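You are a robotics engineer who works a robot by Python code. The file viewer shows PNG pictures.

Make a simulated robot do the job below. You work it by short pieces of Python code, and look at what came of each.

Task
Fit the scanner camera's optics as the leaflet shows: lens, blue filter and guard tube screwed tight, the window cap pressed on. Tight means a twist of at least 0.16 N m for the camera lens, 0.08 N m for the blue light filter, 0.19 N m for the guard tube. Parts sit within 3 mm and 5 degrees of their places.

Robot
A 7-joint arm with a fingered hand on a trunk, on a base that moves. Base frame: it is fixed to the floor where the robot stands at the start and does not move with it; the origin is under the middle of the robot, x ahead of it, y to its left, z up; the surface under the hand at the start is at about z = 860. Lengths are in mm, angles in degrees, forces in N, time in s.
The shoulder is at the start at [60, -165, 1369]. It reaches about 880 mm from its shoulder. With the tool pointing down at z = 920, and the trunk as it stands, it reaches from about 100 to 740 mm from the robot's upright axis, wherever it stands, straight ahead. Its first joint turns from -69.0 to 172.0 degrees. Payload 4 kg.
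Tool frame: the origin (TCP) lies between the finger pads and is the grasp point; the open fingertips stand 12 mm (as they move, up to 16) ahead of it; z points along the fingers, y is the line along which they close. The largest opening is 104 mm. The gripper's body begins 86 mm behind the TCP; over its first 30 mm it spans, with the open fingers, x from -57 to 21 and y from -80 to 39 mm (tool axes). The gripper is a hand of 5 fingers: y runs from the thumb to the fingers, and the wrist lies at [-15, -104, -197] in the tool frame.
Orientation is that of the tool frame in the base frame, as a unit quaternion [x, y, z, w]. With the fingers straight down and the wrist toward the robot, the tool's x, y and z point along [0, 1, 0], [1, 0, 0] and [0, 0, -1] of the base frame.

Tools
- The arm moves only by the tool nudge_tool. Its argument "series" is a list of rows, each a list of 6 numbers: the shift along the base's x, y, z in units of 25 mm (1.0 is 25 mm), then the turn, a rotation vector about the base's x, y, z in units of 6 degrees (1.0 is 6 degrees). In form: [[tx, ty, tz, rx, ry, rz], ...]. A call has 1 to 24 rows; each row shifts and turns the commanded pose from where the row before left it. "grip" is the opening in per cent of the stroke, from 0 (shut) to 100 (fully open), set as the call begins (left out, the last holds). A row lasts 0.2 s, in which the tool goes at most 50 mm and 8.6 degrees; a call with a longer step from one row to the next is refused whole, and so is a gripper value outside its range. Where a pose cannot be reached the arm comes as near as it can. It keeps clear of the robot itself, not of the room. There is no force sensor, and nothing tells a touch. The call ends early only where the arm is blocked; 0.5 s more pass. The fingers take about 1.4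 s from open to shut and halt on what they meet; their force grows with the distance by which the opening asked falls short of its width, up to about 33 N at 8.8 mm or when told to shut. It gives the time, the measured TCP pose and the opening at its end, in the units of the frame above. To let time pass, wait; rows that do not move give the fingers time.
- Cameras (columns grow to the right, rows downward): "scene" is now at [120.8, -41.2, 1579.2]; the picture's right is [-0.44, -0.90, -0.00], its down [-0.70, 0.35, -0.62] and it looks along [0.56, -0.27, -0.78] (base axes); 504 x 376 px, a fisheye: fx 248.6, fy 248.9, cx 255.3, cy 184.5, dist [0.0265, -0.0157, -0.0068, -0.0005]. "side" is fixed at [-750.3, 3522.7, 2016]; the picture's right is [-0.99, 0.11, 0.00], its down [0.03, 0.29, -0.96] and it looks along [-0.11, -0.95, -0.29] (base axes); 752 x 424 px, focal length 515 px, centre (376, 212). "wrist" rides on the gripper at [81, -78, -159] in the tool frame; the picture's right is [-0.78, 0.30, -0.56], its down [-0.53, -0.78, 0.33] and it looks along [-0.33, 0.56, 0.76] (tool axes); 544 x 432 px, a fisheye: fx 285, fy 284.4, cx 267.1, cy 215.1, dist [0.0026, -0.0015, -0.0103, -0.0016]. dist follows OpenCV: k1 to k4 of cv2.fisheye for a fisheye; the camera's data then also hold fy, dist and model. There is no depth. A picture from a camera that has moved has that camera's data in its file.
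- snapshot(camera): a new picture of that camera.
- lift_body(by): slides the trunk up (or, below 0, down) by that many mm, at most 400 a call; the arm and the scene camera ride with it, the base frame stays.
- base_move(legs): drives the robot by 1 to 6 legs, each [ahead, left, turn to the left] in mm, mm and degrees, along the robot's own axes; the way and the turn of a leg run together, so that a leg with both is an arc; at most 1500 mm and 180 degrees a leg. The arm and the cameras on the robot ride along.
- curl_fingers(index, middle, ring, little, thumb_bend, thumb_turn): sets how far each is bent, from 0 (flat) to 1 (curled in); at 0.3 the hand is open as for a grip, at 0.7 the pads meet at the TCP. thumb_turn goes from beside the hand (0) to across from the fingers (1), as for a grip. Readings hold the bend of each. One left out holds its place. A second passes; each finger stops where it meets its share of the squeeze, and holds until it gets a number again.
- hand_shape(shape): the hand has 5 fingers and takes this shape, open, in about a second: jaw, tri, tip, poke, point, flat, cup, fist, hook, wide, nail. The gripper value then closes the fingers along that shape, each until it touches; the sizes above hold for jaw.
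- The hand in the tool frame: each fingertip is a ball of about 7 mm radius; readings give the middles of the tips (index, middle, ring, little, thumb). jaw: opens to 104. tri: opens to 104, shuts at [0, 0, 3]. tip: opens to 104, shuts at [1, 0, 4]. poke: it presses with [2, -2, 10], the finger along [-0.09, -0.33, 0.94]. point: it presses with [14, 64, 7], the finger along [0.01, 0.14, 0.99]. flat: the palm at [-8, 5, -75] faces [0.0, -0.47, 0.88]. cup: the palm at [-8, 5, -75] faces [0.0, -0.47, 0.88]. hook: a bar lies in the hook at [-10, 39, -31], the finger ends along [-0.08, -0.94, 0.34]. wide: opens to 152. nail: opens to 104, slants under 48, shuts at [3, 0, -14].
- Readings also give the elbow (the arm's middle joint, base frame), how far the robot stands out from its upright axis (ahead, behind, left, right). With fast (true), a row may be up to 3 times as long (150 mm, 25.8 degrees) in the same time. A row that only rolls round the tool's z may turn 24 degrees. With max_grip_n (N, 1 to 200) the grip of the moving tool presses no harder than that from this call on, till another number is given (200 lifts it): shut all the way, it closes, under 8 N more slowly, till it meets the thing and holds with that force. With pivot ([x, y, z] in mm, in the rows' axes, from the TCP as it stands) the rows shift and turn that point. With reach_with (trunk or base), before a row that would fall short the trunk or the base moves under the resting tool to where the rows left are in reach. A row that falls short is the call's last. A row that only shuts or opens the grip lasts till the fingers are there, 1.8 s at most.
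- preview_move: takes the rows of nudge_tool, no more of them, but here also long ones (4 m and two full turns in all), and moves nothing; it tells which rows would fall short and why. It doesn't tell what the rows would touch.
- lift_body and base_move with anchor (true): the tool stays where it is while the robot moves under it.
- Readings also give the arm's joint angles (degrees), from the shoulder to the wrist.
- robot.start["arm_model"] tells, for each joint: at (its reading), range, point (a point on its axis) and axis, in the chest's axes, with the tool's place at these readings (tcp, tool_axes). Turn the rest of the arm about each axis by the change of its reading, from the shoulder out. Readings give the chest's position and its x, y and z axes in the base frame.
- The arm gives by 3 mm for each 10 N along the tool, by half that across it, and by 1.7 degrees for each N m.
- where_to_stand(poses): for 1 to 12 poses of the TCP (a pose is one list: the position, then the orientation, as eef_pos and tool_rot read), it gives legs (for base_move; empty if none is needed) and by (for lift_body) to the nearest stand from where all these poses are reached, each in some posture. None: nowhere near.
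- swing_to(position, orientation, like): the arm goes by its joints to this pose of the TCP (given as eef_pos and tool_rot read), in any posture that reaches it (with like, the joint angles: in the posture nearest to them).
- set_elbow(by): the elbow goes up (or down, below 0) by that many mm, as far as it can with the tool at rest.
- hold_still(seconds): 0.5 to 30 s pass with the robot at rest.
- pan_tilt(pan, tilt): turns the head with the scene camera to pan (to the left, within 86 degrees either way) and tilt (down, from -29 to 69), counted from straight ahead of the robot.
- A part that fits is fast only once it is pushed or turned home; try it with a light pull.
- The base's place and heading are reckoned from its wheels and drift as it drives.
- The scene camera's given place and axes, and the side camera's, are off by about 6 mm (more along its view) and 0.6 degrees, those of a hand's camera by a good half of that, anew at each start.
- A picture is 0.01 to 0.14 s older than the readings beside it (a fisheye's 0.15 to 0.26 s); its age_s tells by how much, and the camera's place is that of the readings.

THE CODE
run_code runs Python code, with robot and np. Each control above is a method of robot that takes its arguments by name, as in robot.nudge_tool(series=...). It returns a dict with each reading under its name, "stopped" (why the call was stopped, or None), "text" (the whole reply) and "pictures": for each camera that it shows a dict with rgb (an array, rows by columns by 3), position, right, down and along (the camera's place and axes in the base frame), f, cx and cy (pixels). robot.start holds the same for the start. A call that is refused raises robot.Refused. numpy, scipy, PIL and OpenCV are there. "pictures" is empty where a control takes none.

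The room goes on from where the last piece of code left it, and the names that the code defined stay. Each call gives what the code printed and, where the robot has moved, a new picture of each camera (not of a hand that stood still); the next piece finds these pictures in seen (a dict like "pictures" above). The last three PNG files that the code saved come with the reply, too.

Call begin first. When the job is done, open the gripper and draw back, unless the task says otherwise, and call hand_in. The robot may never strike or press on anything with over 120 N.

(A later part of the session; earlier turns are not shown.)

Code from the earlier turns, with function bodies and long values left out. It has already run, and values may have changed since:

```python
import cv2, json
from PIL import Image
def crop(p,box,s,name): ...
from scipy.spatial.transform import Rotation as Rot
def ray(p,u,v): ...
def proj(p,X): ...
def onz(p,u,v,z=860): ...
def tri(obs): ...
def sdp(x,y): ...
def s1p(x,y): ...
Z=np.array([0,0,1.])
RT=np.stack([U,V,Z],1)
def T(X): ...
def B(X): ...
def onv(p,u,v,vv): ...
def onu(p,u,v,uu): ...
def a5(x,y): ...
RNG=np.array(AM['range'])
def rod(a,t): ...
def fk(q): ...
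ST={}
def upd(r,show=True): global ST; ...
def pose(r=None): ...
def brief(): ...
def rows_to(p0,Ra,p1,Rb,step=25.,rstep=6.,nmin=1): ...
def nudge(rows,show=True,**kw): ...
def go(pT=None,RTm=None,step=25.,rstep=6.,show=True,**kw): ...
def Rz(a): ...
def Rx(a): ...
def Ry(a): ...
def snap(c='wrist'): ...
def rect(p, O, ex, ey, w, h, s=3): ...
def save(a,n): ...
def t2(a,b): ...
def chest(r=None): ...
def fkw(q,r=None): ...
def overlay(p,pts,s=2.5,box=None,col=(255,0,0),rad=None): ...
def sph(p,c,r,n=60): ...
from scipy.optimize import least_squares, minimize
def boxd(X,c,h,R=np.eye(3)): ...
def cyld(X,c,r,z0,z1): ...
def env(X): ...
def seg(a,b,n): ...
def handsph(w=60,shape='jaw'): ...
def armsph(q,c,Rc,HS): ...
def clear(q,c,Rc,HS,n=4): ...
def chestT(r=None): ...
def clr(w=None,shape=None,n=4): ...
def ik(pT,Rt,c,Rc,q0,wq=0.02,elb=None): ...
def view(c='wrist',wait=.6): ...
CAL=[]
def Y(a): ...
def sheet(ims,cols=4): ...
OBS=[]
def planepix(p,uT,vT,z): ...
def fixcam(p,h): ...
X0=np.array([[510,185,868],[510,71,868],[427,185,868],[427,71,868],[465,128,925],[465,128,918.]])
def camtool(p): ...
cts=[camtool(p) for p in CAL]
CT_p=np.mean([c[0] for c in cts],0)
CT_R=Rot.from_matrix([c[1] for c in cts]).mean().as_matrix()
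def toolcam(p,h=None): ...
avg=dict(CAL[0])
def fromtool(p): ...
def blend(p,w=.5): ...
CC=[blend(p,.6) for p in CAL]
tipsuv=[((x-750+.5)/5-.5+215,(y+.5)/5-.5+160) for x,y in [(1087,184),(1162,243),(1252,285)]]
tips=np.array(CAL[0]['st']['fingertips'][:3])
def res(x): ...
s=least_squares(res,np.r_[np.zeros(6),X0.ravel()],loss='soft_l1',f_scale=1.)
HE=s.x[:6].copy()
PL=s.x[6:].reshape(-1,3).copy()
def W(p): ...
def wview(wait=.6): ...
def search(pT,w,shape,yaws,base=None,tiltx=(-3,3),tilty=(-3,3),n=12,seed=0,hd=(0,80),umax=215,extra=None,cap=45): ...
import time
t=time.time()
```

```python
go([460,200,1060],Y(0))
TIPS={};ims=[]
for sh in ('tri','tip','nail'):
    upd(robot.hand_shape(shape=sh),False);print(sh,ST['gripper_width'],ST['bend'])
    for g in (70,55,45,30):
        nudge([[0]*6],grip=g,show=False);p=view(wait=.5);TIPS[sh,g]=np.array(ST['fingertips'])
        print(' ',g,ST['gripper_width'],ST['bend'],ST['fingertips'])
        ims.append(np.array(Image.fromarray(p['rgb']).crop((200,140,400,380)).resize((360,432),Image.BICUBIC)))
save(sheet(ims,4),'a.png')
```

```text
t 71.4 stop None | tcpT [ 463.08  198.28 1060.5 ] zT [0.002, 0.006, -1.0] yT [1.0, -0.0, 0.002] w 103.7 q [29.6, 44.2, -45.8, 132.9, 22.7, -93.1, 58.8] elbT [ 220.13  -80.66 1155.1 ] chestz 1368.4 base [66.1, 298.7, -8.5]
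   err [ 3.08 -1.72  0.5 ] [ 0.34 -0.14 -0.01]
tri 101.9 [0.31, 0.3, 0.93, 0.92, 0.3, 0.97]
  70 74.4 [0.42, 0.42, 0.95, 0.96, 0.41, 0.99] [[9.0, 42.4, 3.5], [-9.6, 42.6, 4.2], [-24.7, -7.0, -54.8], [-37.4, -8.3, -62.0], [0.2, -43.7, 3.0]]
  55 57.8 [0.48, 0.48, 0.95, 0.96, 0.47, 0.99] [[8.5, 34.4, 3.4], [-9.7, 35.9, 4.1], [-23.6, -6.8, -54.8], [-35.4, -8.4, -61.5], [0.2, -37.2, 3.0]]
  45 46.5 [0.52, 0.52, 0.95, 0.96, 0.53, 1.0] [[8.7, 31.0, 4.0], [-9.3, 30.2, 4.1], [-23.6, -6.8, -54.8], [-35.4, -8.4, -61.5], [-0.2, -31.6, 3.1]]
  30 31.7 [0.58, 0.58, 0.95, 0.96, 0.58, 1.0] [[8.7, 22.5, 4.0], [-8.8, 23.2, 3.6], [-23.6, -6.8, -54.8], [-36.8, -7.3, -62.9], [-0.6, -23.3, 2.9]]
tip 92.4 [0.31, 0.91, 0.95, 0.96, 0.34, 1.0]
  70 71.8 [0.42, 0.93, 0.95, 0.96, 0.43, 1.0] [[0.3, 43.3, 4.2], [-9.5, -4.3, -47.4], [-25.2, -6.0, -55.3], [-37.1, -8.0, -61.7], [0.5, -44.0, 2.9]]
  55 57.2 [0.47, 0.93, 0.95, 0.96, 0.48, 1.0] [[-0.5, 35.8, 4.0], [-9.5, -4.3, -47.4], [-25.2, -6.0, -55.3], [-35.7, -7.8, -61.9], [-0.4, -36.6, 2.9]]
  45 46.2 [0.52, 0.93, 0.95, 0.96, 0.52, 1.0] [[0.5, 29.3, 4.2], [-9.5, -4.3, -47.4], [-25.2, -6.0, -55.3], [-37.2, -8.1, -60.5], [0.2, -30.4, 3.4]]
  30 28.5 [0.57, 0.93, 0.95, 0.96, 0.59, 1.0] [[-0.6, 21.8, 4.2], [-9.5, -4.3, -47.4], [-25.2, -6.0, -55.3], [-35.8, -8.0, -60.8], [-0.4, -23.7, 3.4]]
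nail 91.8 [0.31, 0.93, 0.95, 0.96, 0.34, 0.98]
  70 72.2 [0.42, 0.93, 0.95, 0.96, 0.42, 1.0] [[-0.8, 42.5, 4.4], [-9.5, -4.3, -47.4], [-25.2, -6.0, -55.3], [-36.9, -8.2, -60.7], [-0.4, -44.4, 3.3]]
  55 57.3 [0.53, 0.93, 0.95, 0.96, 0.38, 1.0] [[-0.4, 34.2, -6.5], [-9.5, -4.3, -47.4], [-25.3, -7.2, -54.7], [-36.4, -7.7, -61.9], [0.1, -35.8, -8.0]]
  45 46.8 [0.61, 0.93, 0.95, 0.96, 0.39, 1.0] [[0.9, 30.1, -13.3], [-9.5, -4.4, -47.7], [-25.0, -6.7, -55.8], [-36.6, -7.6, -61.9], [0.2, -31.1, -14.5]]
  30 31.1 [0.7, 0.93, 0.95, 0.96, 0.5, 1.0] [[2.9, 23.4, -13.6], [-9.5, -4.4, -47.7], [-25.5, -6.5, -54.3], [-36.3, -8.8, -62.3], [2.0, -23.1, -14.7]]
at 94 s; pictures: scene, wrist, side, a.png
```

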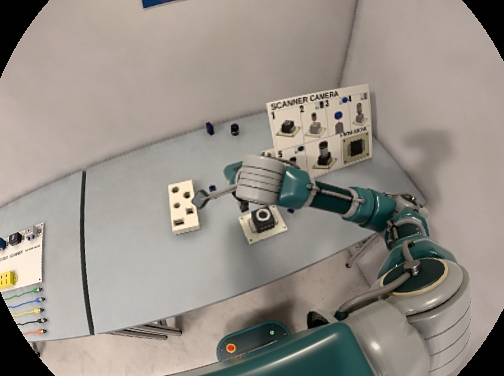

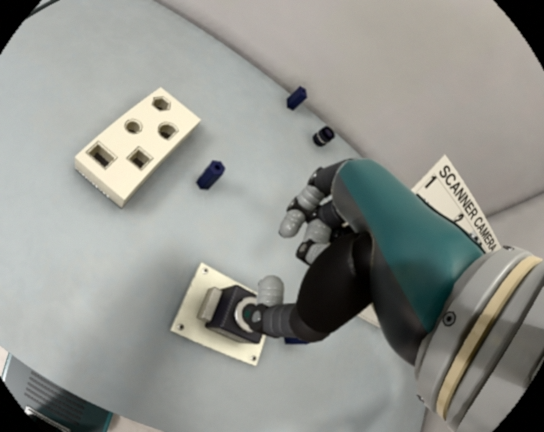

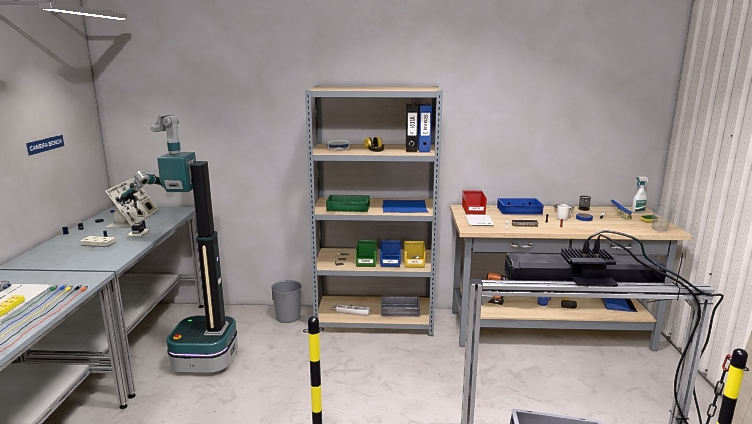

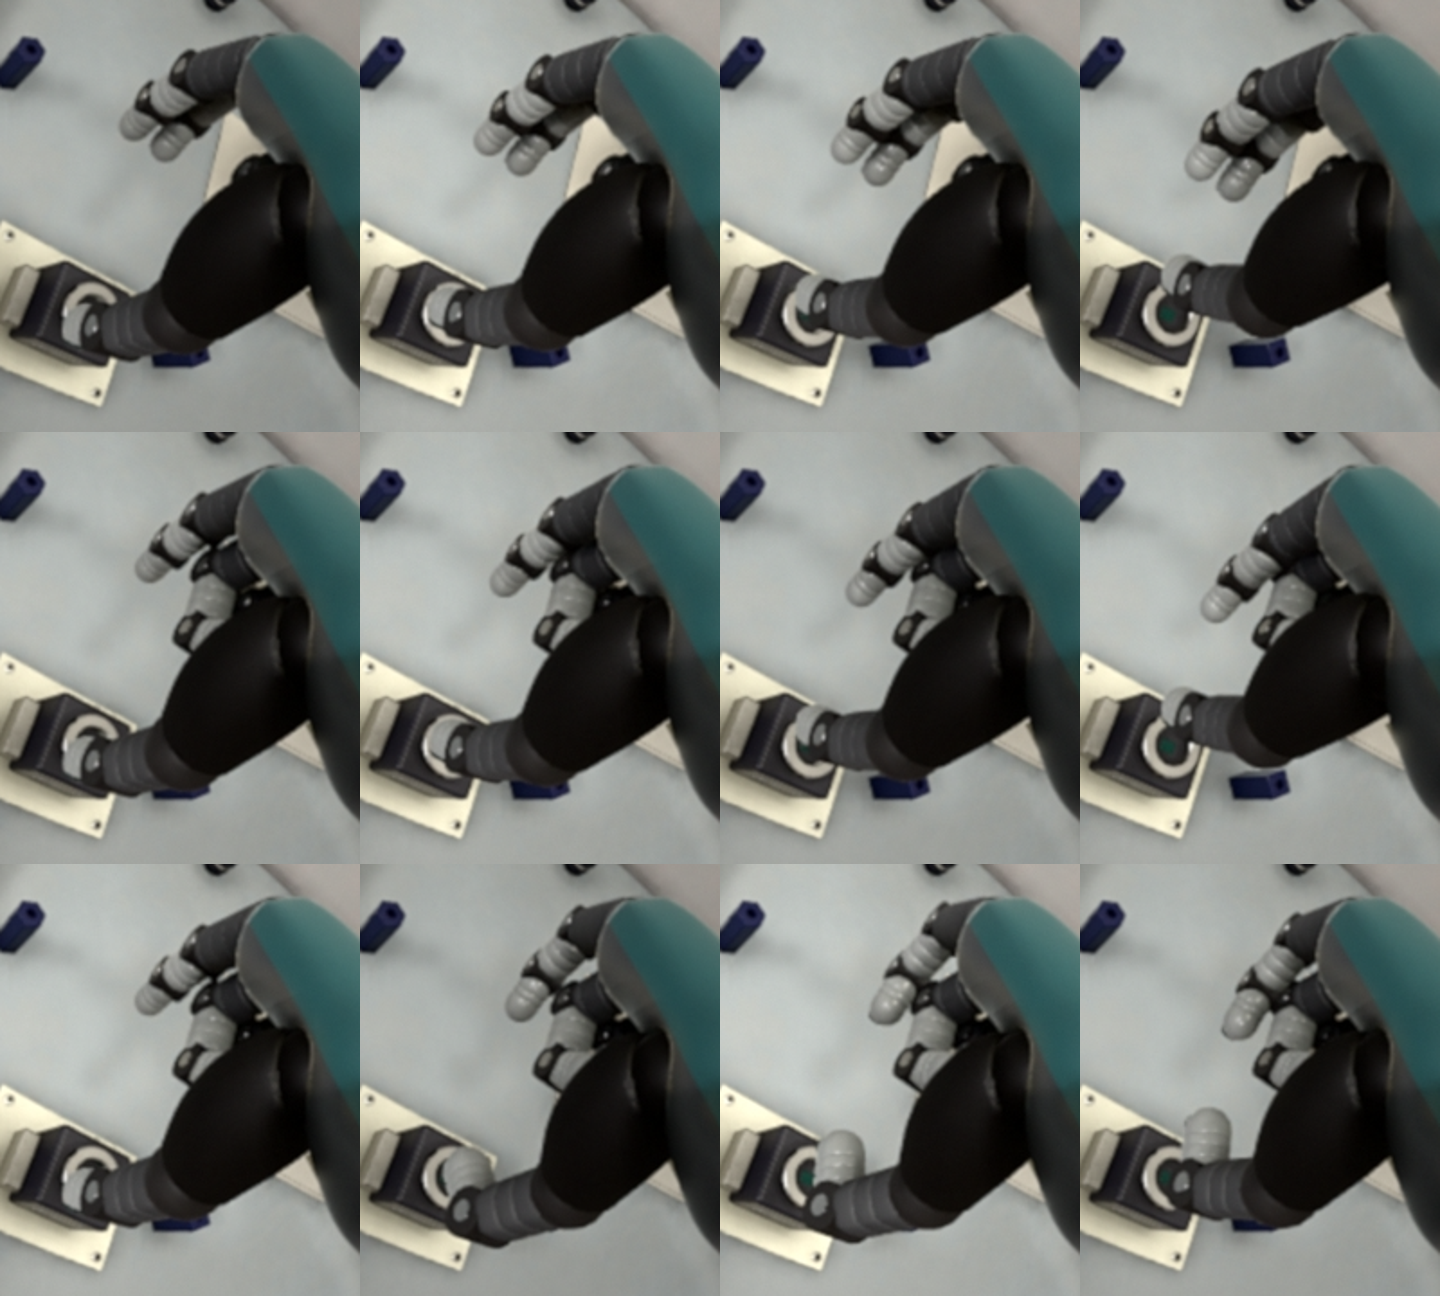

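```python
def poseT():
    p,R=pose(); return T(p),RT.T@R
def sgo(pT=None,Rt=None,chunk=60,rchunk=15,minc=15,w=None,step=20,rstep=5,verbose=False,**kw):
    p0,Ra=poseT(); p1=p0 if pT is None else np.array(pT,float); Rb=Ra if Rt is None else Rt
    rv=Rot.from_matrix(Rb@Ra.T).as_rotvec()
    n=max(1,int(np.ceil(max(np.linalg.norm(p1-p0)/chunk,np.degrees(np.linalg.norm(rv))/rchunk))))
    HS=handsph(w or ST['gripper_width'],ST['shape'])
    for i in range(1,n+1):
        pi=p0+(p1-p0)*i/n; Ri=Rot.from_rotvec(rv*i/n).as_matrix()@Ra
        c,Rc=chestT(); q=np.array(ST['joint angles']); c=c+poseT()[0]-(c+Rc@fk(q)[0])
        qn,e=ik(pi,Ri,c,Rc,q); cl=clear(qn,c,Rc,HS,3)
        if e>3 or cl[0][1]<minc:
            print('HALT before chunk',i,'of',n,'ik',round(e,1),cl); brief(); return False
        r=go(pi,Ri,step=step,rstep=rstep,show=False,**kw)
        if verbose: print('  ',poseT()[0],ST['joint angles'],clr(w,n=2))
        if r['stopped'] or 'out of reach' in r['text']:
            print('HALT',r['text']); return False
    brief(); print('   clr',clr(w)); return True
def basepose():
    x,y,h=ST['robot x, y, heading']; t=T([x,y,0]); return np.array([t[0],t[1],h+9])
def base_to(u,v,h=None,**kw):
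    b=basepose(); d=Rz(-b[2])@np.array([u-b[0],v-b[1],0]); legs=[]
    if np.hypot(d[0],d[1])>3: legs.append([float(d[0]),float(d[1]),0])
    if h is not None and abs(h-b[2])>.7: legs.append([0,0,float(h-b[2])])
    upd(robot.base_move(legs=legs,**kw)); print('   baseT',basepose())
upd(robot.hand_shape(shape='tri'),False); nudge([[0]*6],grip=55,show=False)
upd(robot.set_elbow(by=150))
base_to(180,400)
upd(robot.pan_tilt(pan=-25,tilt=45))
sgo([870,80,1030],Y(-40),chunk=100,verbose=True)
```

```text
t 98.7 stop None | tcpT [ 463.43  199.96 1059.9 ] zT [0.003, 0.003, -1.0] yT [1.0, -0.001, 0.003] w 55.6 q [74.8, 54.5, -97.1, 132.9, 32.4, -78.2, 87.6] elbT [ 285.95 -121.66 1309.7 ] chestz 1368.0 base [66.1, 298.7, -8.5]
t 100.8 stop None | tcpT [ 629.05  295.95 1059.9 ] zT [-0.0, 0.003, -1.0] yT [1.0, -0.0, -0.0] w 55.6 q [74.6, 54.4, -97.0, 132.8, 32.5, -78.2, 87.4] elbT [ 452.68  -24.99 1308.5 ] chestz 1368.8 base [242.8, 366.3, -8.4]
   baseT [182.51 399.77   0.6 ]
t 101.9 stop None | tcpT [ 628.72  295.49 1060.2 ] zT [-0.0, 0.003, -1.0] yT [1.0, -0.0, -0.0] w 55.6 q [74.6, 54.4, -97.0, 132.9, 32.5, -78.2, 87.5] elbT [ 452.68  -24.99 1308.5 ] chestz 1368.8 base [243.2, 366.4, -8.4]
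   [ 690.15  241.94 1053.4 ] [74.3, 56.6, -94.2, 121.9, 35.4, -74.4, 86.0] [('thumb-pegB', 134), ('thumb-block', 158)]
   [ 748.65  187.12 1044.2 ] [76.3, 56.0, -94.1, 108.6, 40.1, -71.4, 85.0] [('palm-leaf', 111), ('fing-leaf', 115)]
   [ 807.92  134.44 1036.8 ] [76.1, 52.3, -92.7, 93.2, 42.0, -69.1, 84.4] [('palm-leaf', 93), ('flange-leaf', 103)]
   [ 870.94   78.51 1030.5 ] [76.4, 45.0, -91.7, 71.3, 46.5, -65.8, 80.4] [('fing-back', 57), ('palm-back', 58)]
t 108.2 stop None | tcpT [ 870.94   78.51 1030.5 ] zT [-0.004, -0.0, -1.0] yT [0.767, -0.641, -0.003] w 55.6 q [76.4, 45.0, -91.7, 71.3, 46.5, -65.8, 80.4] elbT [ 494.04   12.44 1305.4 ] chestz 1368.4 base [243.2, 366.4, -8.4]
   clr [('fing-back', 57), ('palm-back', 58), ('fore-gL', 88), ('flange-leaf', 100)]
at 108 s; pictures: scene, wrist, side
```

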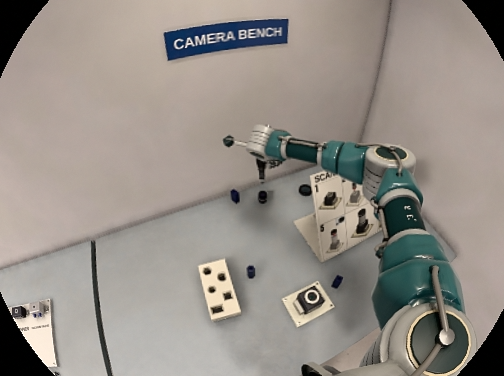

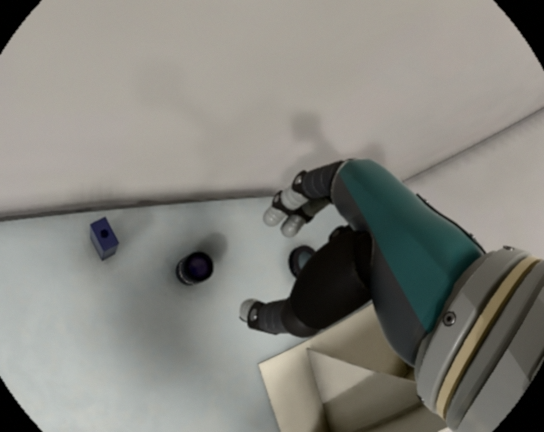

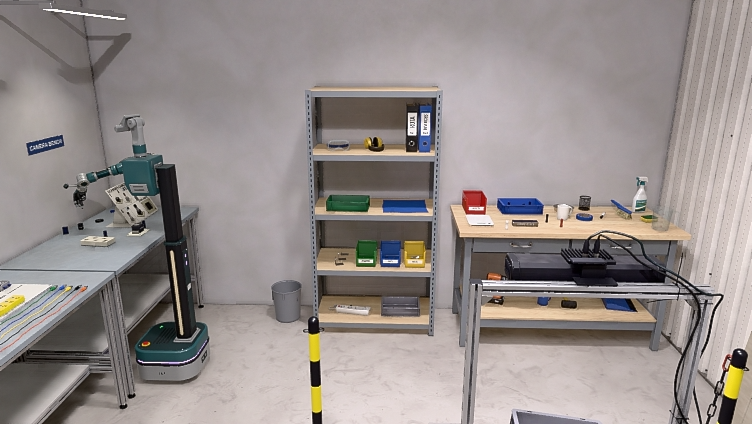

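```python
LV=[wview()]
sgo([885,75,950],Y(-40)); LV.append(wview())
sgo([885,75,950],Y(0)); LV.append(wview())
sgo([850,0,960],Y(-40),minc=25); LV.append(wview())
def top(p,c,z,h=40,s=5,grid=True,gs=10):
    im=rect(p,[c[0]+h,c[1]+h,z],[0,-1,0],[-1,0,0],2*h,2*h,s).copy()
    if grid:
        for a in range(-h,h+1,gs):
            for b in range(-h,h+1,gs): cv2.circle(im,(int((a+h)*s),int((b+h)*s)),2 if a==b==0 else 1,(255,0,0),-1)
    return im
def gam(im,g=.55): return (255*(im/255.)**g).astype(np.uint8)
save(sheet([gam(top(p,(892,75),902)) for p in LV]+[gam(top(p,(892,75),861)) for p in LV],4),'a.png')
```

```text
t 111.3 stop None | tcpT [885.1  76.7 949.2] zT [-0.003, -0.002, -1.0] yT [0.766, -0.643, -0.001] w 55.6 q [68.7, 37.9, -91.2, 57.1, 43.6, -56.3, 80.1] elbT [ 512.04   47.69 1265.  ] chestz 1368.4 base [243.2, 366.4, -8.4]
   clr [('fing-back', 42), ('palm-back', 44), ('fore-leaf', 59), ('thumb-pegL', 88)]
HALT before chunk 3 of 3 ik 0.0 [('fore-leaf', 14), ('fing-back', 35), ('palm-back', 38)]
t 114.1 stop None | tcpT [886.97  73.86 949.7 ] zT [-0.003, 0.0, -1.0] yT [0.974, -0.228, -0.003] w 55.6 q [69.0, 43.3, -92.7, 58.4, 56.2, -38.1, 48.8] elbT [ 490.6    18.17 1271.8 ] chestz 1368.5 base [243.2, 366.4, -8.4]
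HALT before chunk 1 of 2 ik 0.0 [('fore-leaf', 20), ('wrist-leaf', 42), ('flange-leaf', 51)]
t 114.7 stop None | tcpT [886.92  74.16 949.6 ] zT [-0.004, 0.002, -1.0] yT [0.973, -0.23, -0.004] w 55.6 q [69.0, 43.3, -92.7, 58.5, 56.1, -38.1, 48.9] elbT [ 490.6    18.17 1271.8 ] chestz 1368.5 base [243.2, 366.4, -8.4]
at 115 s; pictures: scene, wrist, side, a.png
```

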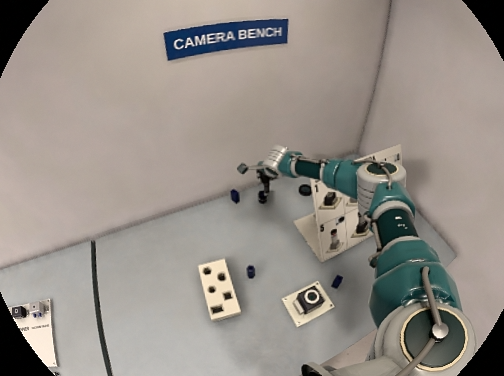

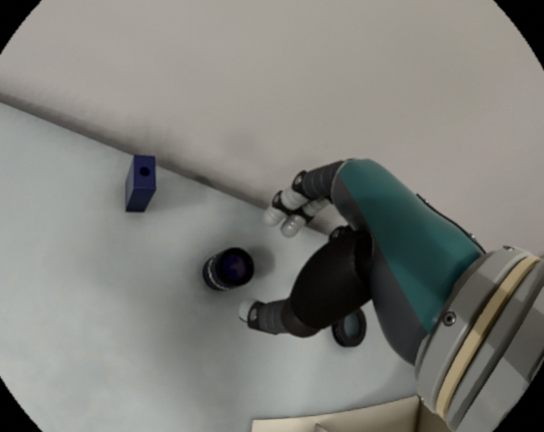

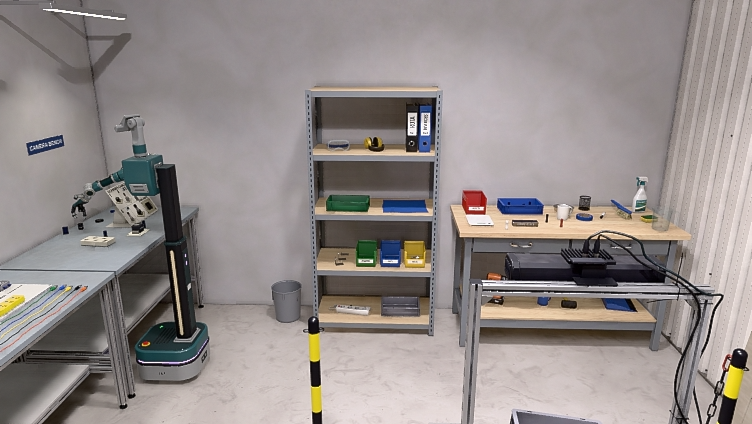

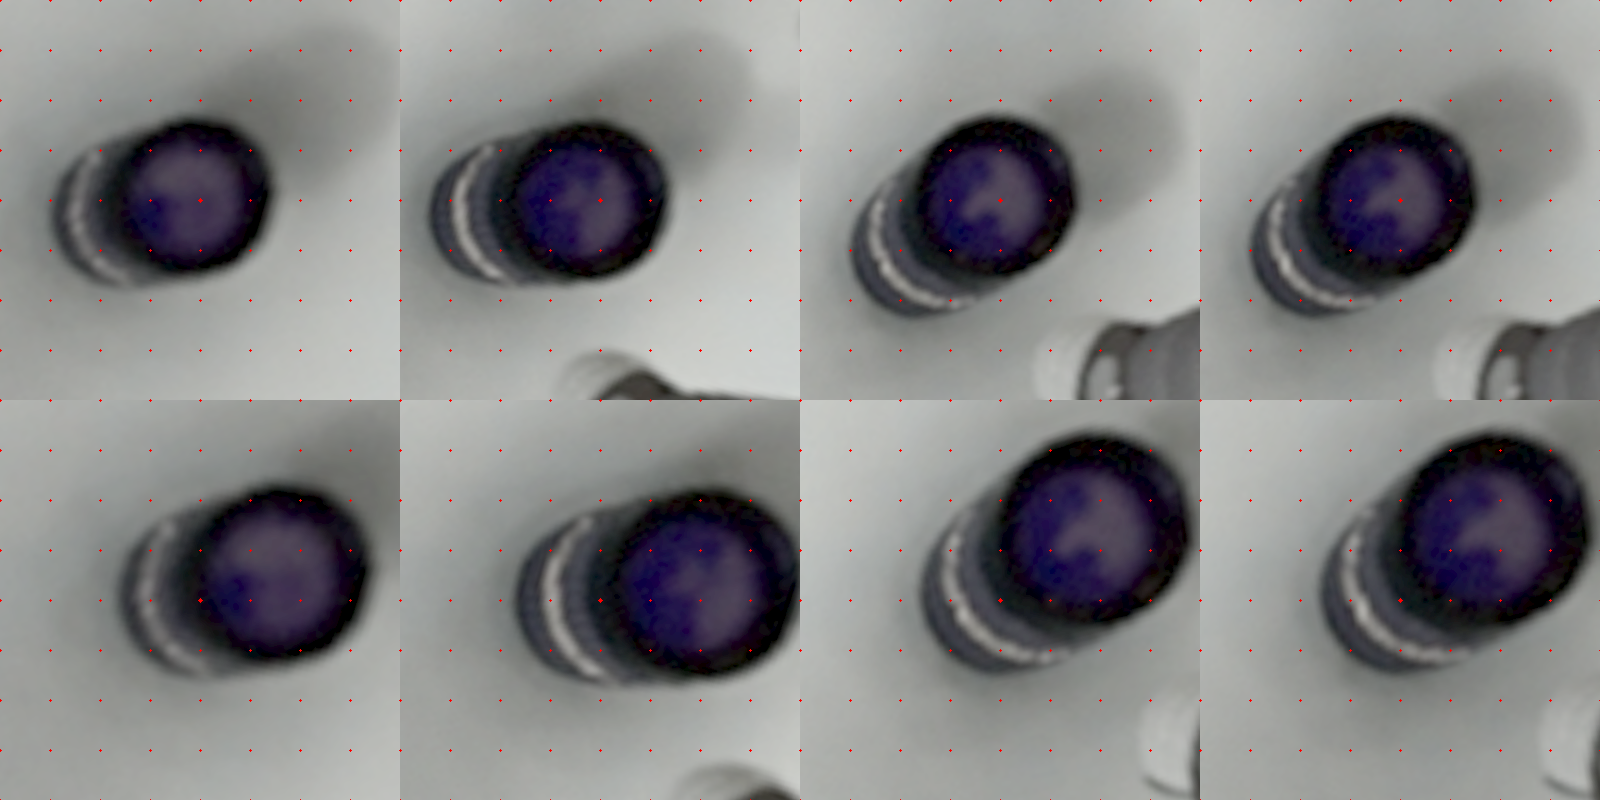

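```python
sgo([892.3,76.5,935],Y(-55))
p1=wview()
sgo([892.3,76.5,905],Y(-55)); go([892.3,76.5,888],Y(-55),step=6)
p2=wview()
save(sheet([gam(top(p,(892.3,76.5),901)) for p in (p1,p2)],2),'a.png')
```

```text
t 118.4 stop None | tcpT [890.3   79.05 934.8 ] zT [0.001, 0.003, -1.0] yT [0.57, -0.821, -0.002] w 55.6 q [67.9, 30.7, -90.8, 47.5, 43.3, -63.0, 91.2] elbT [ 528.83   82.34 1253.  ] chestz 1369.1 base [243.2, 366.4, -8.4]
   clr [('palm-back', 46), ('fing-back', 46), ('cam-back', 48), ('thumb-pegL', 69)]
t 119.9 stop None | tcpT [893.41  77.31 904.3 ] zT [-0.005, -0.004, -1.0] yT [0.572, -0.82, 0.001] w 55.6 q [65.3, 26.4, -90.3, 38.8, 43.1, -58.6, 89.2] elbT [ 531.89  104.59 1237.6 ] chestz 1369.1 base [243.2, 366.4, -8.4]
   clr [('palm-back', 42), ('fing-back', 42), ('cam-back', 44), ('thumb-pegL', 64)]
t 121.6 stop None | tcpT [890.7   75.87 888.6 ] zT [0.006, 0.0, -1.0] yT [0.579, -0.816, 0.003] w 55.6 q [63.6, 25.4, -90.0, 36.2, 42.4, -55.7, 89.3] elbT [ 530.39  110.84 1229.  ] chestz 1369.1 base [243.2, 366.4, -8.4]
   err [-1.6  -0.63  0.6 ] [ 0.02 -0.36  0.35]
at 122 s; pictures: scene, wrist, side, a.png
```

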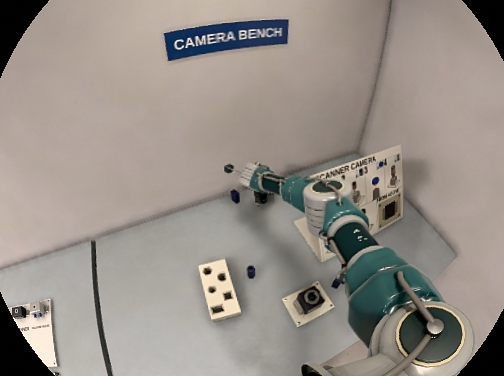

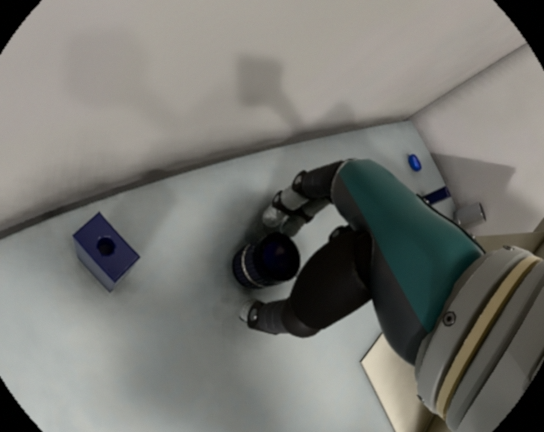

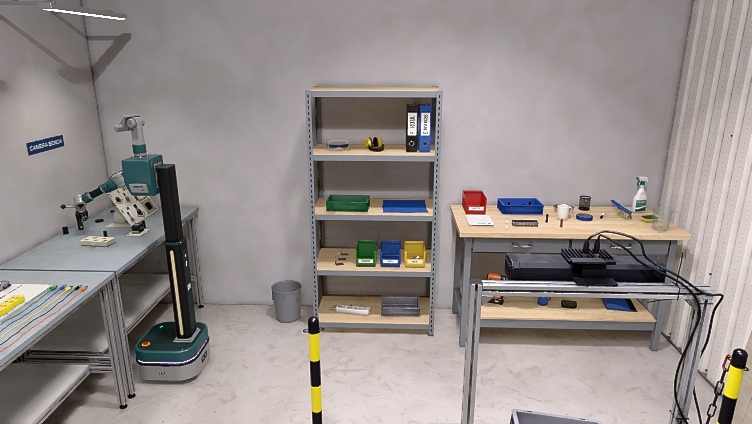

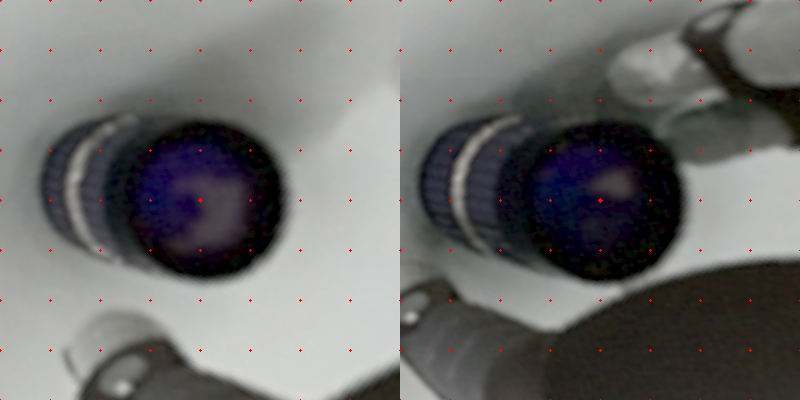

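```python
nudge([list(B([1,0,0])/25)+[0,0,0]],show=False)
nudge([[0]*6],grip=0,max_grip_n=6); print(ST['fingertips'])
p1=wview()
nudge([[0]*6,[0]*6],grip=0,max_grip_n=20); print(ST['fingertips'])
p2=wview()
nudge([[0,0,.3,0,0,0]]*8)
p3=wview(); print(ST['fingertips'],ST['gripper_width'])
def zoom(p,box=(200,180,340,320),s=4,g=.55): return gam(np.array(Image.fromarray(p['rgb']).crop(box).resize((int((box[2]-box[0])*s),int((box[3]-box[1])*s)),Image.BICUBIC)),g)
save(sheet([zoom(p,s=3.5) for p in (p1,p2,p3)],3),'a.png')
```

```text
t 124.6 stop None | tcpT [892.11  73.97 889.4 ] zT [0.006, 0.002, -1.0] yT [0.581, -0.814, 0.001] w 24.8 q [63.7, 25.4, -89.9, 36.0, 42.5, -55.6, 89.0] elbT [ 527.11  109.81 1228.2 ] chestz 1369.1 base [243.2, 366.4, -8.4]
[[9.6, 17.3, 5.4], [-9.1, 16.4, 3.8], [-24.6, -7.4, -55.4], [-36.0, -8.4, -62.9], [0.0, -24.6, 2.7]]
t 126.0 stop None | tcpT [891.96  73.64 889.3 ] zT [0.006, 0.002, -1.0] yT [0.581, -0.814, 0.001] w 22.7 q [63.7, 25.4, -89.9, 35.9, 42.5, -55.6, 89.0] elbT [ 527.11  109.81 1228.2 ] chestz 1370.5 base [243.2, 366.4, -8.4]
[[8.9, 16.8, 3.8], [-9.4, 15.8, 3.2], [-25.0, -5.1, -64.7], [-36.7, -5.9, -69.4], [0.4, -24.3, 3.2]]
t 129.0 stop None | tcpT [892.82  75.9  947.7 ] zT [0.006, 0.0, -1.0] yT [0.581, -0.814, 0.003] w 19.7 q [69.0, 31.8, -90.7, 48.9, 43.7, -63.5, 90.3] elbT [ 525.58   77.27 1263.9 ] chestz 1370.2 base [243.2, 366.4, -8.4]
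[[10.1, 17.0, 4.4], [-8.8, 16.5, 3.8], [-24.7, -4.3, -65.2], [-36.7, -5.9, -69.4], [-0.3, -22.8, 2.0]] 19.7
at 130 s; pictures: scene, wrist, side, a.png
```

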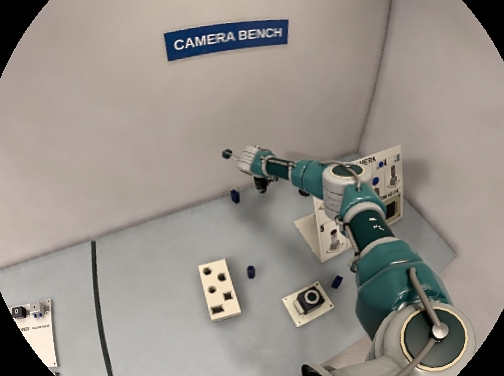

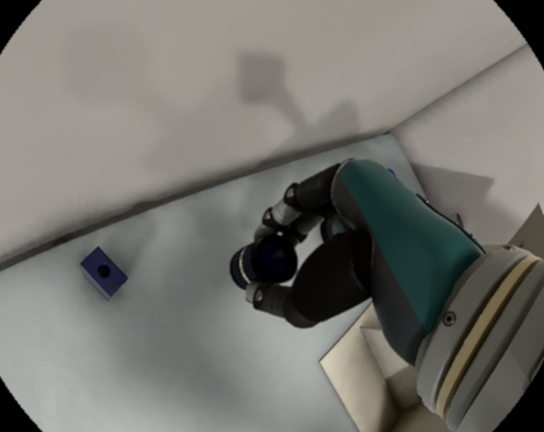

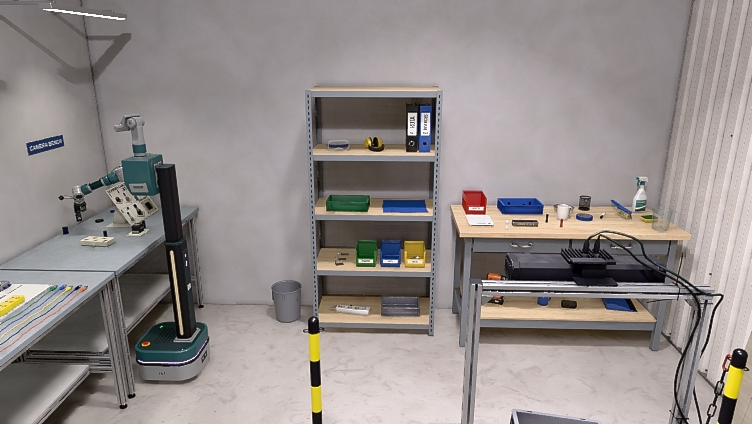

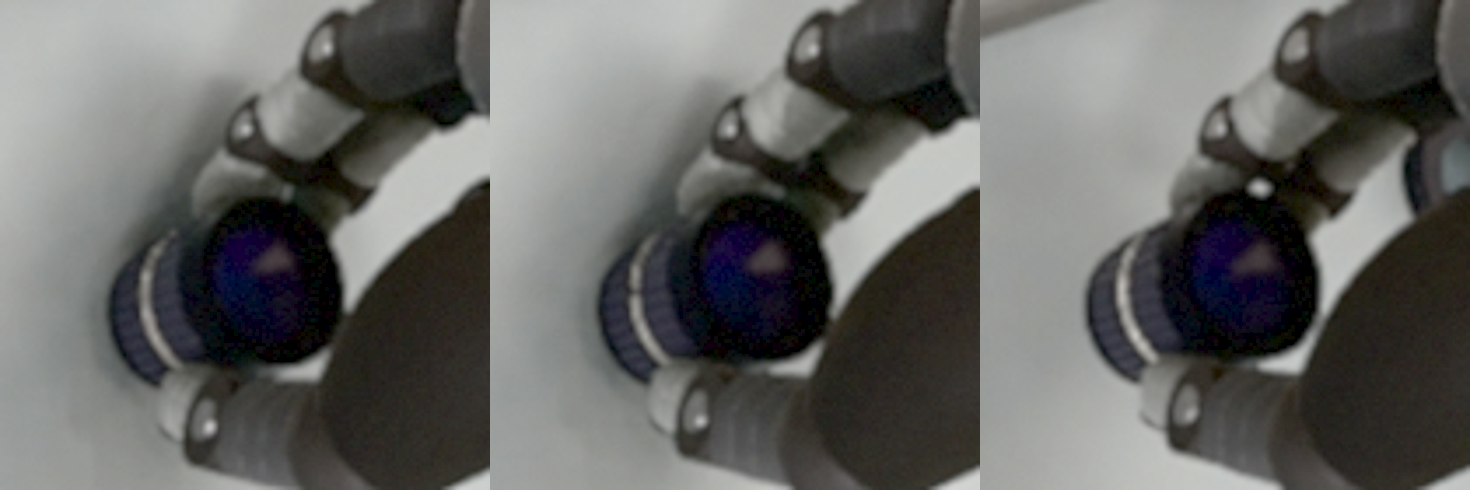

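```python
sgo([850,120,1040],Y(-45),chunk=100)
sgo([650,200,1060],Y(0),chunk=100)
base_to(10,320)
p4=wview(); print(ST['fingertips'],ST['gripper_width'])
sgo([470,110,1020],Y(0),chunk=100)
upd(robot.pan_tilt(pan=-24,tilt=52))
p5=wview(); print(ST['fingertips'],ST['gripper_width'])
save(sheet([zoom(p,s=3.5) for p in (p3,p4,p5)],3),'a.png')
```

```text
t 132.0 stop None | tcpT [ 852.55  119.84 1039.8 ] zT [0.005, 0.003, -1.0] yT [0.706, -0.708, 0.002] w 19.6 q [75.8, 43.7, -90.0, 78.5, 43.5, -75.2, 90.4] elbT [ 499.64   17.98 1307.6 ] chestz 1371.4 base [243.1, 366.4, -8.4]
   clr [('palm-back', 79), ('fing-back', 81), ('cam-back', 106), ('fore-gL', 107)]
t 136.9 stop None | tcpT [ 649.81  199.41 1058.2 ] zT [0.0, 0.0, -1.0] yT [1.0, 0.004, 0.0] w 20.3 q [73.3, 70.2, -94.6, 128.8, 36.4, -63.3, 73.4] elbT [ 373.87  -75.85 1330.9 ] chestz 1370.5 base [243.1, 366.4, -8.4]
   clr [('palm-leaf', 125), ('fing-leaf', 127), ('thumb-pegB', 137), ('fing-pegB', 143)]
t 138.9 stop None | tcpT [ 477.7   122.64 1059.6 ] zT [0.0, 0.0, -1.0] yT [1.0, 0.004, 0.0] w 19.4 q [73.4, 70.3, -94.6, 128.8, 36.4, -63.2, 73.4] elbT [ 204.92 -152.12 1332.9 ] chestz 1370.2 base [62.5, 316.7, -8.2]
   baseT [ 12.19 322.58   0.8 ]
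[[9.6, 17.3, 3.6], [-8.1, 14.6, 4.2], [-24.7, -4.3, -65.2], [-36.7, -5.9, -69.4], [1.3, -22.9, 3.3]] 19.4
t 141.3 stop None | tcpT [ 470.82  110.41 1020.1 ] zT [-0.003, 0.003, -1.0] yT [1.0, -0.004, -0.003] w 19.5 q [67.8, 71.3, -96.2, 126.8, 29.6, -58.8, 76.2] elbT [ 194.79 -154.63 1319.6 ] chestz 1370.2 base [62.2, 316.7, -8.2]
   clr [('fing-pegC', 119), ('thumb-pegC', 121), ('fing-gL', 125), ('fing-leaf', 133)]
t 142.4 stop None | tcpT [ 470.68  110.69 1020.1 ] zT [-0.003, 0.003, -1.0] yT [1.0, -0.004, -0.003] w 19.5 q [67.8, 71.3, -96.2, 126.9, 29.5, -58.8, 76.2] elbT [ 194.79 -154.63 1319.6 ] chestz 1370.2 base [62.2, 316.7, -8.2]
[[9.8, 15.4, 4.6], [-8.1, 14.6, 4.2], [-24.7, -4.3, -65.2], [-36.7, -5.9, -69.4], [-0.4, -23.7, 3.3]] 19.5
at 143 s; pictures: scene, wrist, side, a.png
```

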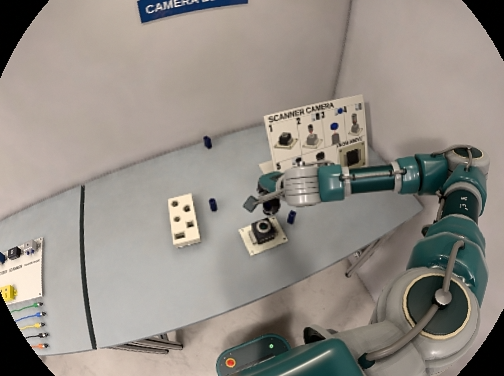

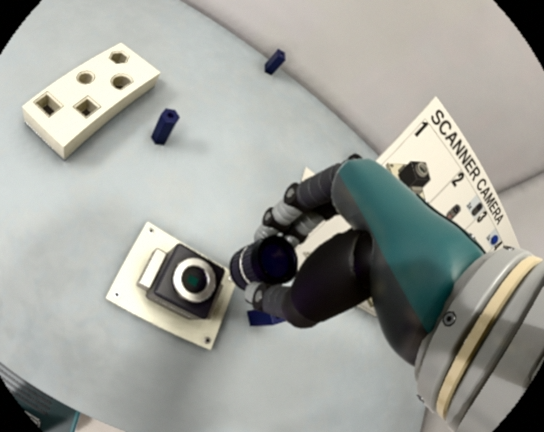

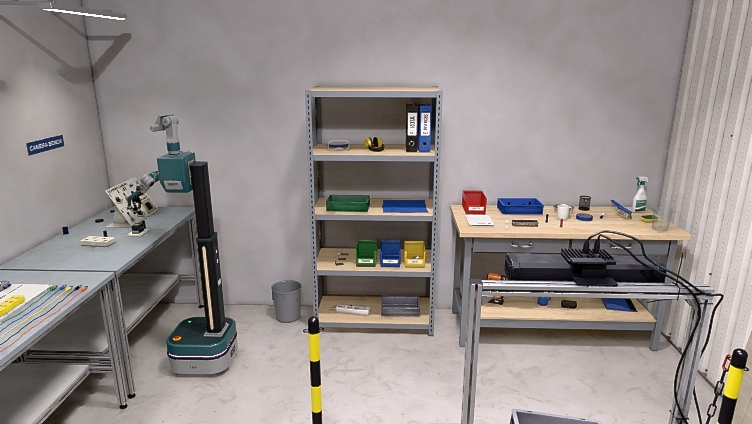

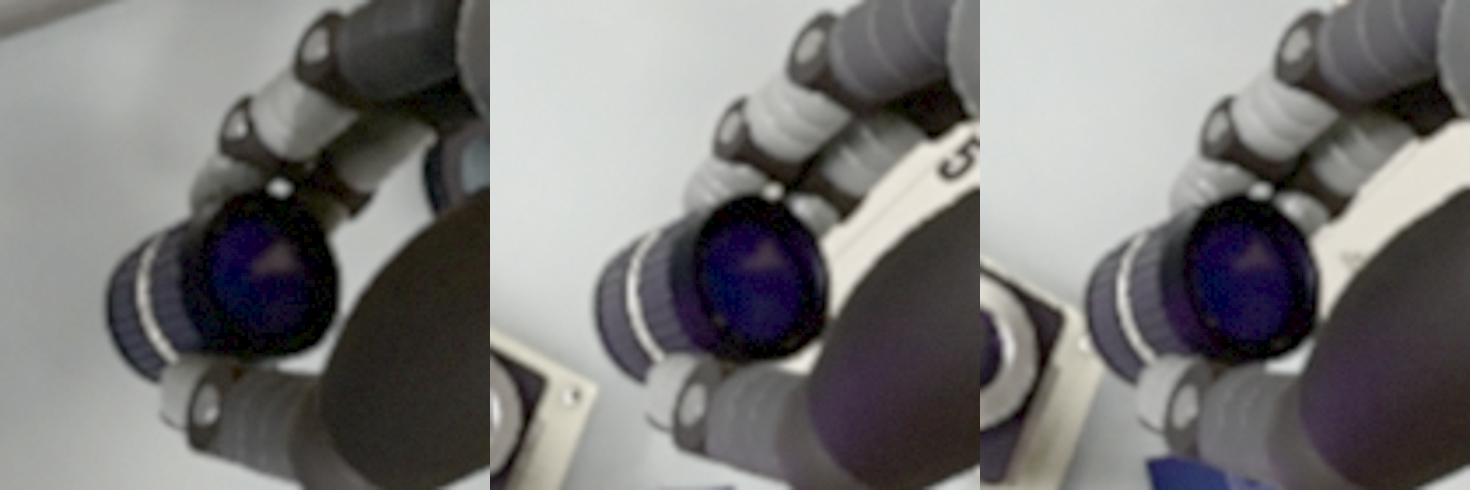

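```python
from scipy.ndimage import map_coordinates, gaussian_filter
from scipy.spatial import ConvexHull
def circ(c,a,r,n=90):
    a=np.array(a,float);a/=np.linalg.norm(a);e1=np.cross(a,[1,0,0.] if abs(a[0])<.8 else [0,1,0.]);e1/=np.linalg.norm(e1);e2=np.cross(a,e1)
    t=np.linspace(0,2*np.pi,n,endpoint=False)[:,None];return np.array(c,float)+r*(e1*np.cos(t)+e2*np.sin(t))
def hull(p,X):
    uv=proj(p,X);return uv[ConvexHull(uv).vertices]
def sdist(H,E):
    d=np.roll(H,-1,0)-H;n=np.stack([d[:,1],-d[:,0]],1);n/=np.linalg.norm(n,axis=1)[:,None]
    return ((E[:,None,:]-H[None])*n[None]).sum(2).max(1)
def edges(p,H,arcs=None,rng=3,thr=12,sign=1,chan=None,sp=1.5):
    g=p['rgb'].astype(float); g=g.mean(2) if chan is None else g@np.array(chan,float)
    g=gaussian_filter(g,.5)
    Hc=np.vstack([H,H[:1]]);L=np.r_[0,np.cumsum(np.linalg.norm(np.diff(Hc,axis=0),axis=1))];s=np.arange(0,L[-1],sp)
    P=np.stack([np.interp(s,L,Hc[:,0]),np.interp(s,L,Hc[:,1])],1);d=np.roll(P,-1,0)-np.roll(P,1,0);n=np.stack([d[:,1],-d[:,0]],1);n/=np.linalg.norm(n,axis=1)[:,None]
    ang=np.degrees(np.arctan2(-(P[:,1]-P[:,1].mean()),P[:,0]-P[:,0].mean()))%360
    ts=np.arange(-rng,rng+.01,.1);E=[]
    for pt,nn,a in zip(P,n,ang):
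        if arcs is not None and not any((a-lo)%360<=(hi-lo) for lo,hi in arcs): continue
        xy=pt+ts[:,None]*nn;v=map_coordinates(g,[xy[:,1],xy[:,0]],order=1);gr=gaussian_filter(np.gradient(v,ts),4)*sign
        i=gr.argmax()
        if gr[i]>thr and 2<i<len(ts)-3: E.append(xy[i])
    return np.array(E).reshape(-1,2)
def fitsil(model,x0,views,arcs=None,prior=None,it=4,rng=3,**kw):
    # model(x,k) -> 3D points in view k's frame
    x=np.array(x0,float);x0=np.array(x0,float)
    for i in range(it):
        Es=[edges(p,hull(p,model(x,k)),None if arcs is None else arcs[k],rng=rng if i<2 else 2,**kw) for k,p in enumerate(views)]
        def f(x):
            r=[sdist(hull(p,model(x,k)),Es[k]) for k,p in enumerate(views) if len(Es[k])]
            return np.concatenate(r+([(x-x0)/np.array(prior)] if prior is not None else []))
        s=least_squares(f,x,loss='soft_l1',f_scale=.4,diff_step=None,x_scale=1.);x=s.x
    print('fit',x,'n',[len(e) for e in Es],'med|r|',np.median(np.abs(s.fun)).round(2))
    return x,Es
def showfit(p,X,E=None,s=6,half=45,g=.55,extra=None):
    H=hull(p,X);c=H.mean(0).round().astype(int);box=(c[0]-half,c[1]-half,c[0]+half,c[1]+half)
    im=zoom(p,box,s,g).copy();tr=lambda uv:((uv-np.array(box[:2])+.5)*s-.5).round().astype(np.int32)
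    for q in tr(proj(p,X)): cv2.circle(im,tuple(int(v) for v in q),1,(255,0,0),-1)
    if extra is not None:
        for q in tr(proj(p,extra)): cv2.circle(im,tuple(int(v) for v in q),1,(255,255,0),-1)
    if E is not None:
        for q in tr(E): cv2.circle(im,tuple(int(v) for v in q),1,(0,255,0),-1)
    return im
m=lambda x,k:B(np.vstack([circ([x[0],x[1],x[2]],Z,x[3]),circ([x[0],x[1],x[4]],Z,x[3])]))
x,Es=fitsil(m,[892.3,76,902,16,866],LV[:3])
save(sheet([showfit(p,m(x,0),E,5,45) for p,E in zip(LV,Es)],3),'a.png')
def inhand(prof,x,r_add=0):
    # x: x,y at tool z=0, slopes in degrees, shift along the axis
    a=np.array([np.tan(np.radians(x[2])),np.tan(np.radians(x[3])),1]);a/=np.linalg.norm(a)
    return np.vstack([circ(np.array([x[0],x[1],0])+a*(z+x[4]),a,r+r_add) for z,r in prof])
LENS=[(889.3-x[2],x[3]),(889.3-x[4],x[3])];print(LENS)
vs=[toolcam(p) for p in (p1,p2,p4,p5)];ims=[]
for v in vs:
    xh,E=fitsil(lambda x,k:inhand(LENS,x),[0,-2,0,0,0],[v],arcs=[[(135,215),(-50,40),(60,110)]],prior=[5,5,10,10,1])
    ims.append(showfit(v,inhand(LENS,xh),E[0],4,45))
save(sheet(ims,4),'b.png')
```

```text
fit [892.13  76.9  902.38  16.62 866.3 ] n [73, 98, 95] med|r| 0.41
[(np.float64(-13.07603971877802), np.float64(16.617778966456218)), (np.float64(23.003991266275648), np.float64(16.617778966456218))]
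fit [ 1.44 -2.43  1.4  -2.99 -0.89] n [48] med|r| 0.18
fit [ 1.8  -1.87  1.04 -2.85 -0.79] n [49] med|r| 0.19
fit [ 1.87 -1.65  2.57 -2.92 -0.05] n [79] med|r| 0.27
fit [ 1.97 -1.79  2.32 -2.58 -0.24] n [80] med|r| 0.28
at 143 s; pictures: a.png, b.png
```

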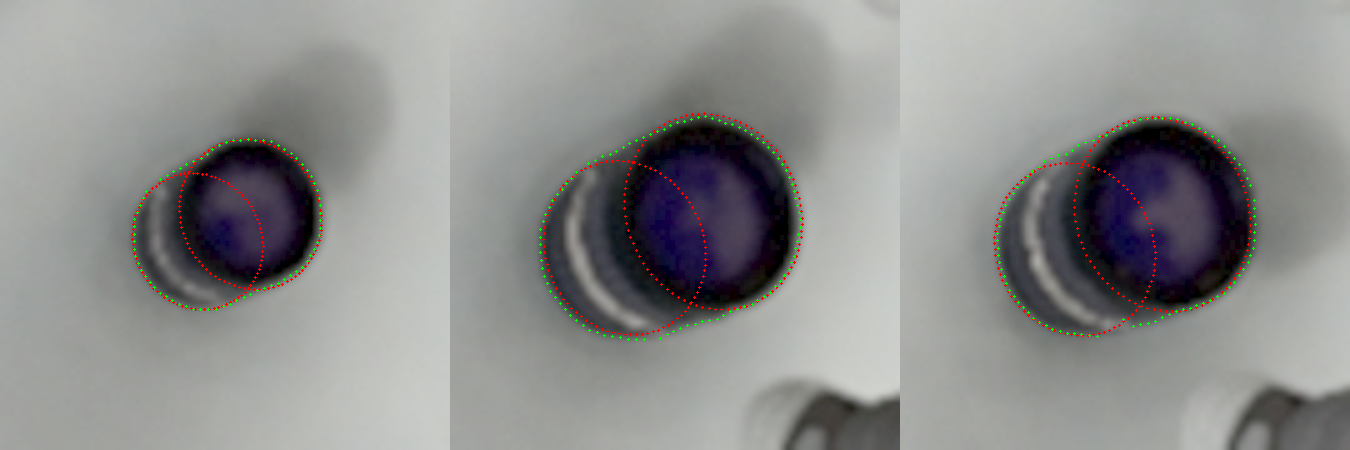

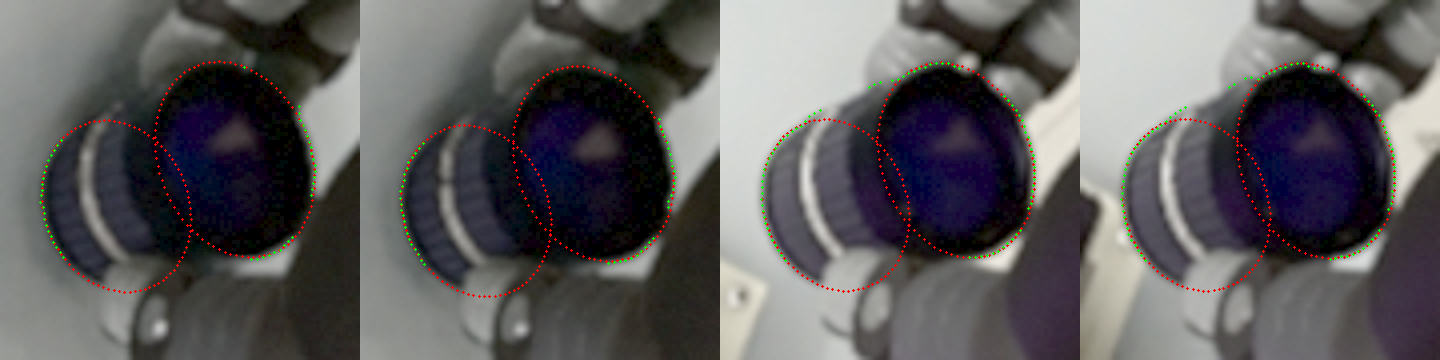

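```python
sgo([460,200,1200],Y(60),chunk=150,rchunk=30)
sgo([380,280,1430],Y(90),chunk=150,rchunk=30)
upd(robot.pan_tilt(pan=-8,tilt=30))
SV=[view('scene')]
for a in (40,140):
    sgo([380,280,1430],Y(a),rchunk=50); SV.append(view('scene'))
def tool2w(X,st):
    p,R=pose(st);return X@R.T+p
save(sheet([showfit(p,tool2w(inhand(LENS,xh),p['st']),None,5,50) for p in SV],3),'a.png')
```

```text
t 147.7 stop None | tcpT [ 458.83  199.53 1199.4 ] zT [-0.001, 0.004, -1.0] yT [0.498, 0.867, 0.003] w 19.7 q [83.2, 68.3, -78.6, 123.4, 93.8, -58.7, -5.2] elbT [ 223.54 -148.86 1368.1 ] chestz 1380.5 base [62.2, 316.7, -8.2]
   clr [('palm-gL', 251), ('fing-gL', 254), ('thumb-gL', 256), ('fing-leaf', 285)]
t 151.5 stop None | tcpT [ 381.75  283.51 1430.6 ] zT [-0.008, -0.003, -1.0] yT [-0.001, 1.0, -0.003] w 19.7 q [104.3, 46.0, -59.5, 111.0, 125.9, -87.0, -11.2] elbT [ 314.45  -69.57 1447.2 ] chestz 1376.8 base [62.2, 316.7, -8.2]
   clr [('elbow-right', 380), ('upper-right', 383), ('fing-gL', 407), ('palm-gL', 425)]
t 152.7 stop None | tcpT [ 381.75  283.51 1430.3 ] zT [-0.008, -0.003, -1.0] yT [-0.001, 1.0, -0.003] w 19.5 q [104.2, 46.0, -59.5, 111.0, 125.8, -86.9, -11.1] elbT [ 314.45  -69.57 1447.2 ] chestz 1376.8 base [62.2, 316.7, -8.2]
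t 156.6 stop None | tcpT [ 380.67  282.63 1428.9 ] zT [0.001, -0.003, -1.0] yT [0.77, 0.638, -0.001] w 19.5 q [119.9, 49.5, -69.5, 123.6, 106.5, -85.5, 43.3] elbT [ 279.05  -87.02 1495.  ] chestz 1373.3 base [62.2, 316.7, -8.2]
   clr [('elbow-right', 366), ('upper-right', 369), ('fing-gL', 392), ('palm-gL', 411)]
t 162.6 stop None | tcpT [ 378.79  281.72 1431.5 ] zT [0.011, 0.001, -1.0] yT [-0.764, 0.645, -0.007] w 19.8 q [99.4, 32.4, -55.9, 96.1, 140.0, -107.8, -51.2] elbT [ 368.21   -6.88 1434.7 ] chestz 1372.6 base [62.2, 316.7, -8.2]
   clr [('elbow-gL', 396), ('elbow-gR', 396), ('upper-gL', 399), ('upper-gR', 399)]
at 163 s; pictures: scene, wrist, side, a.png
```

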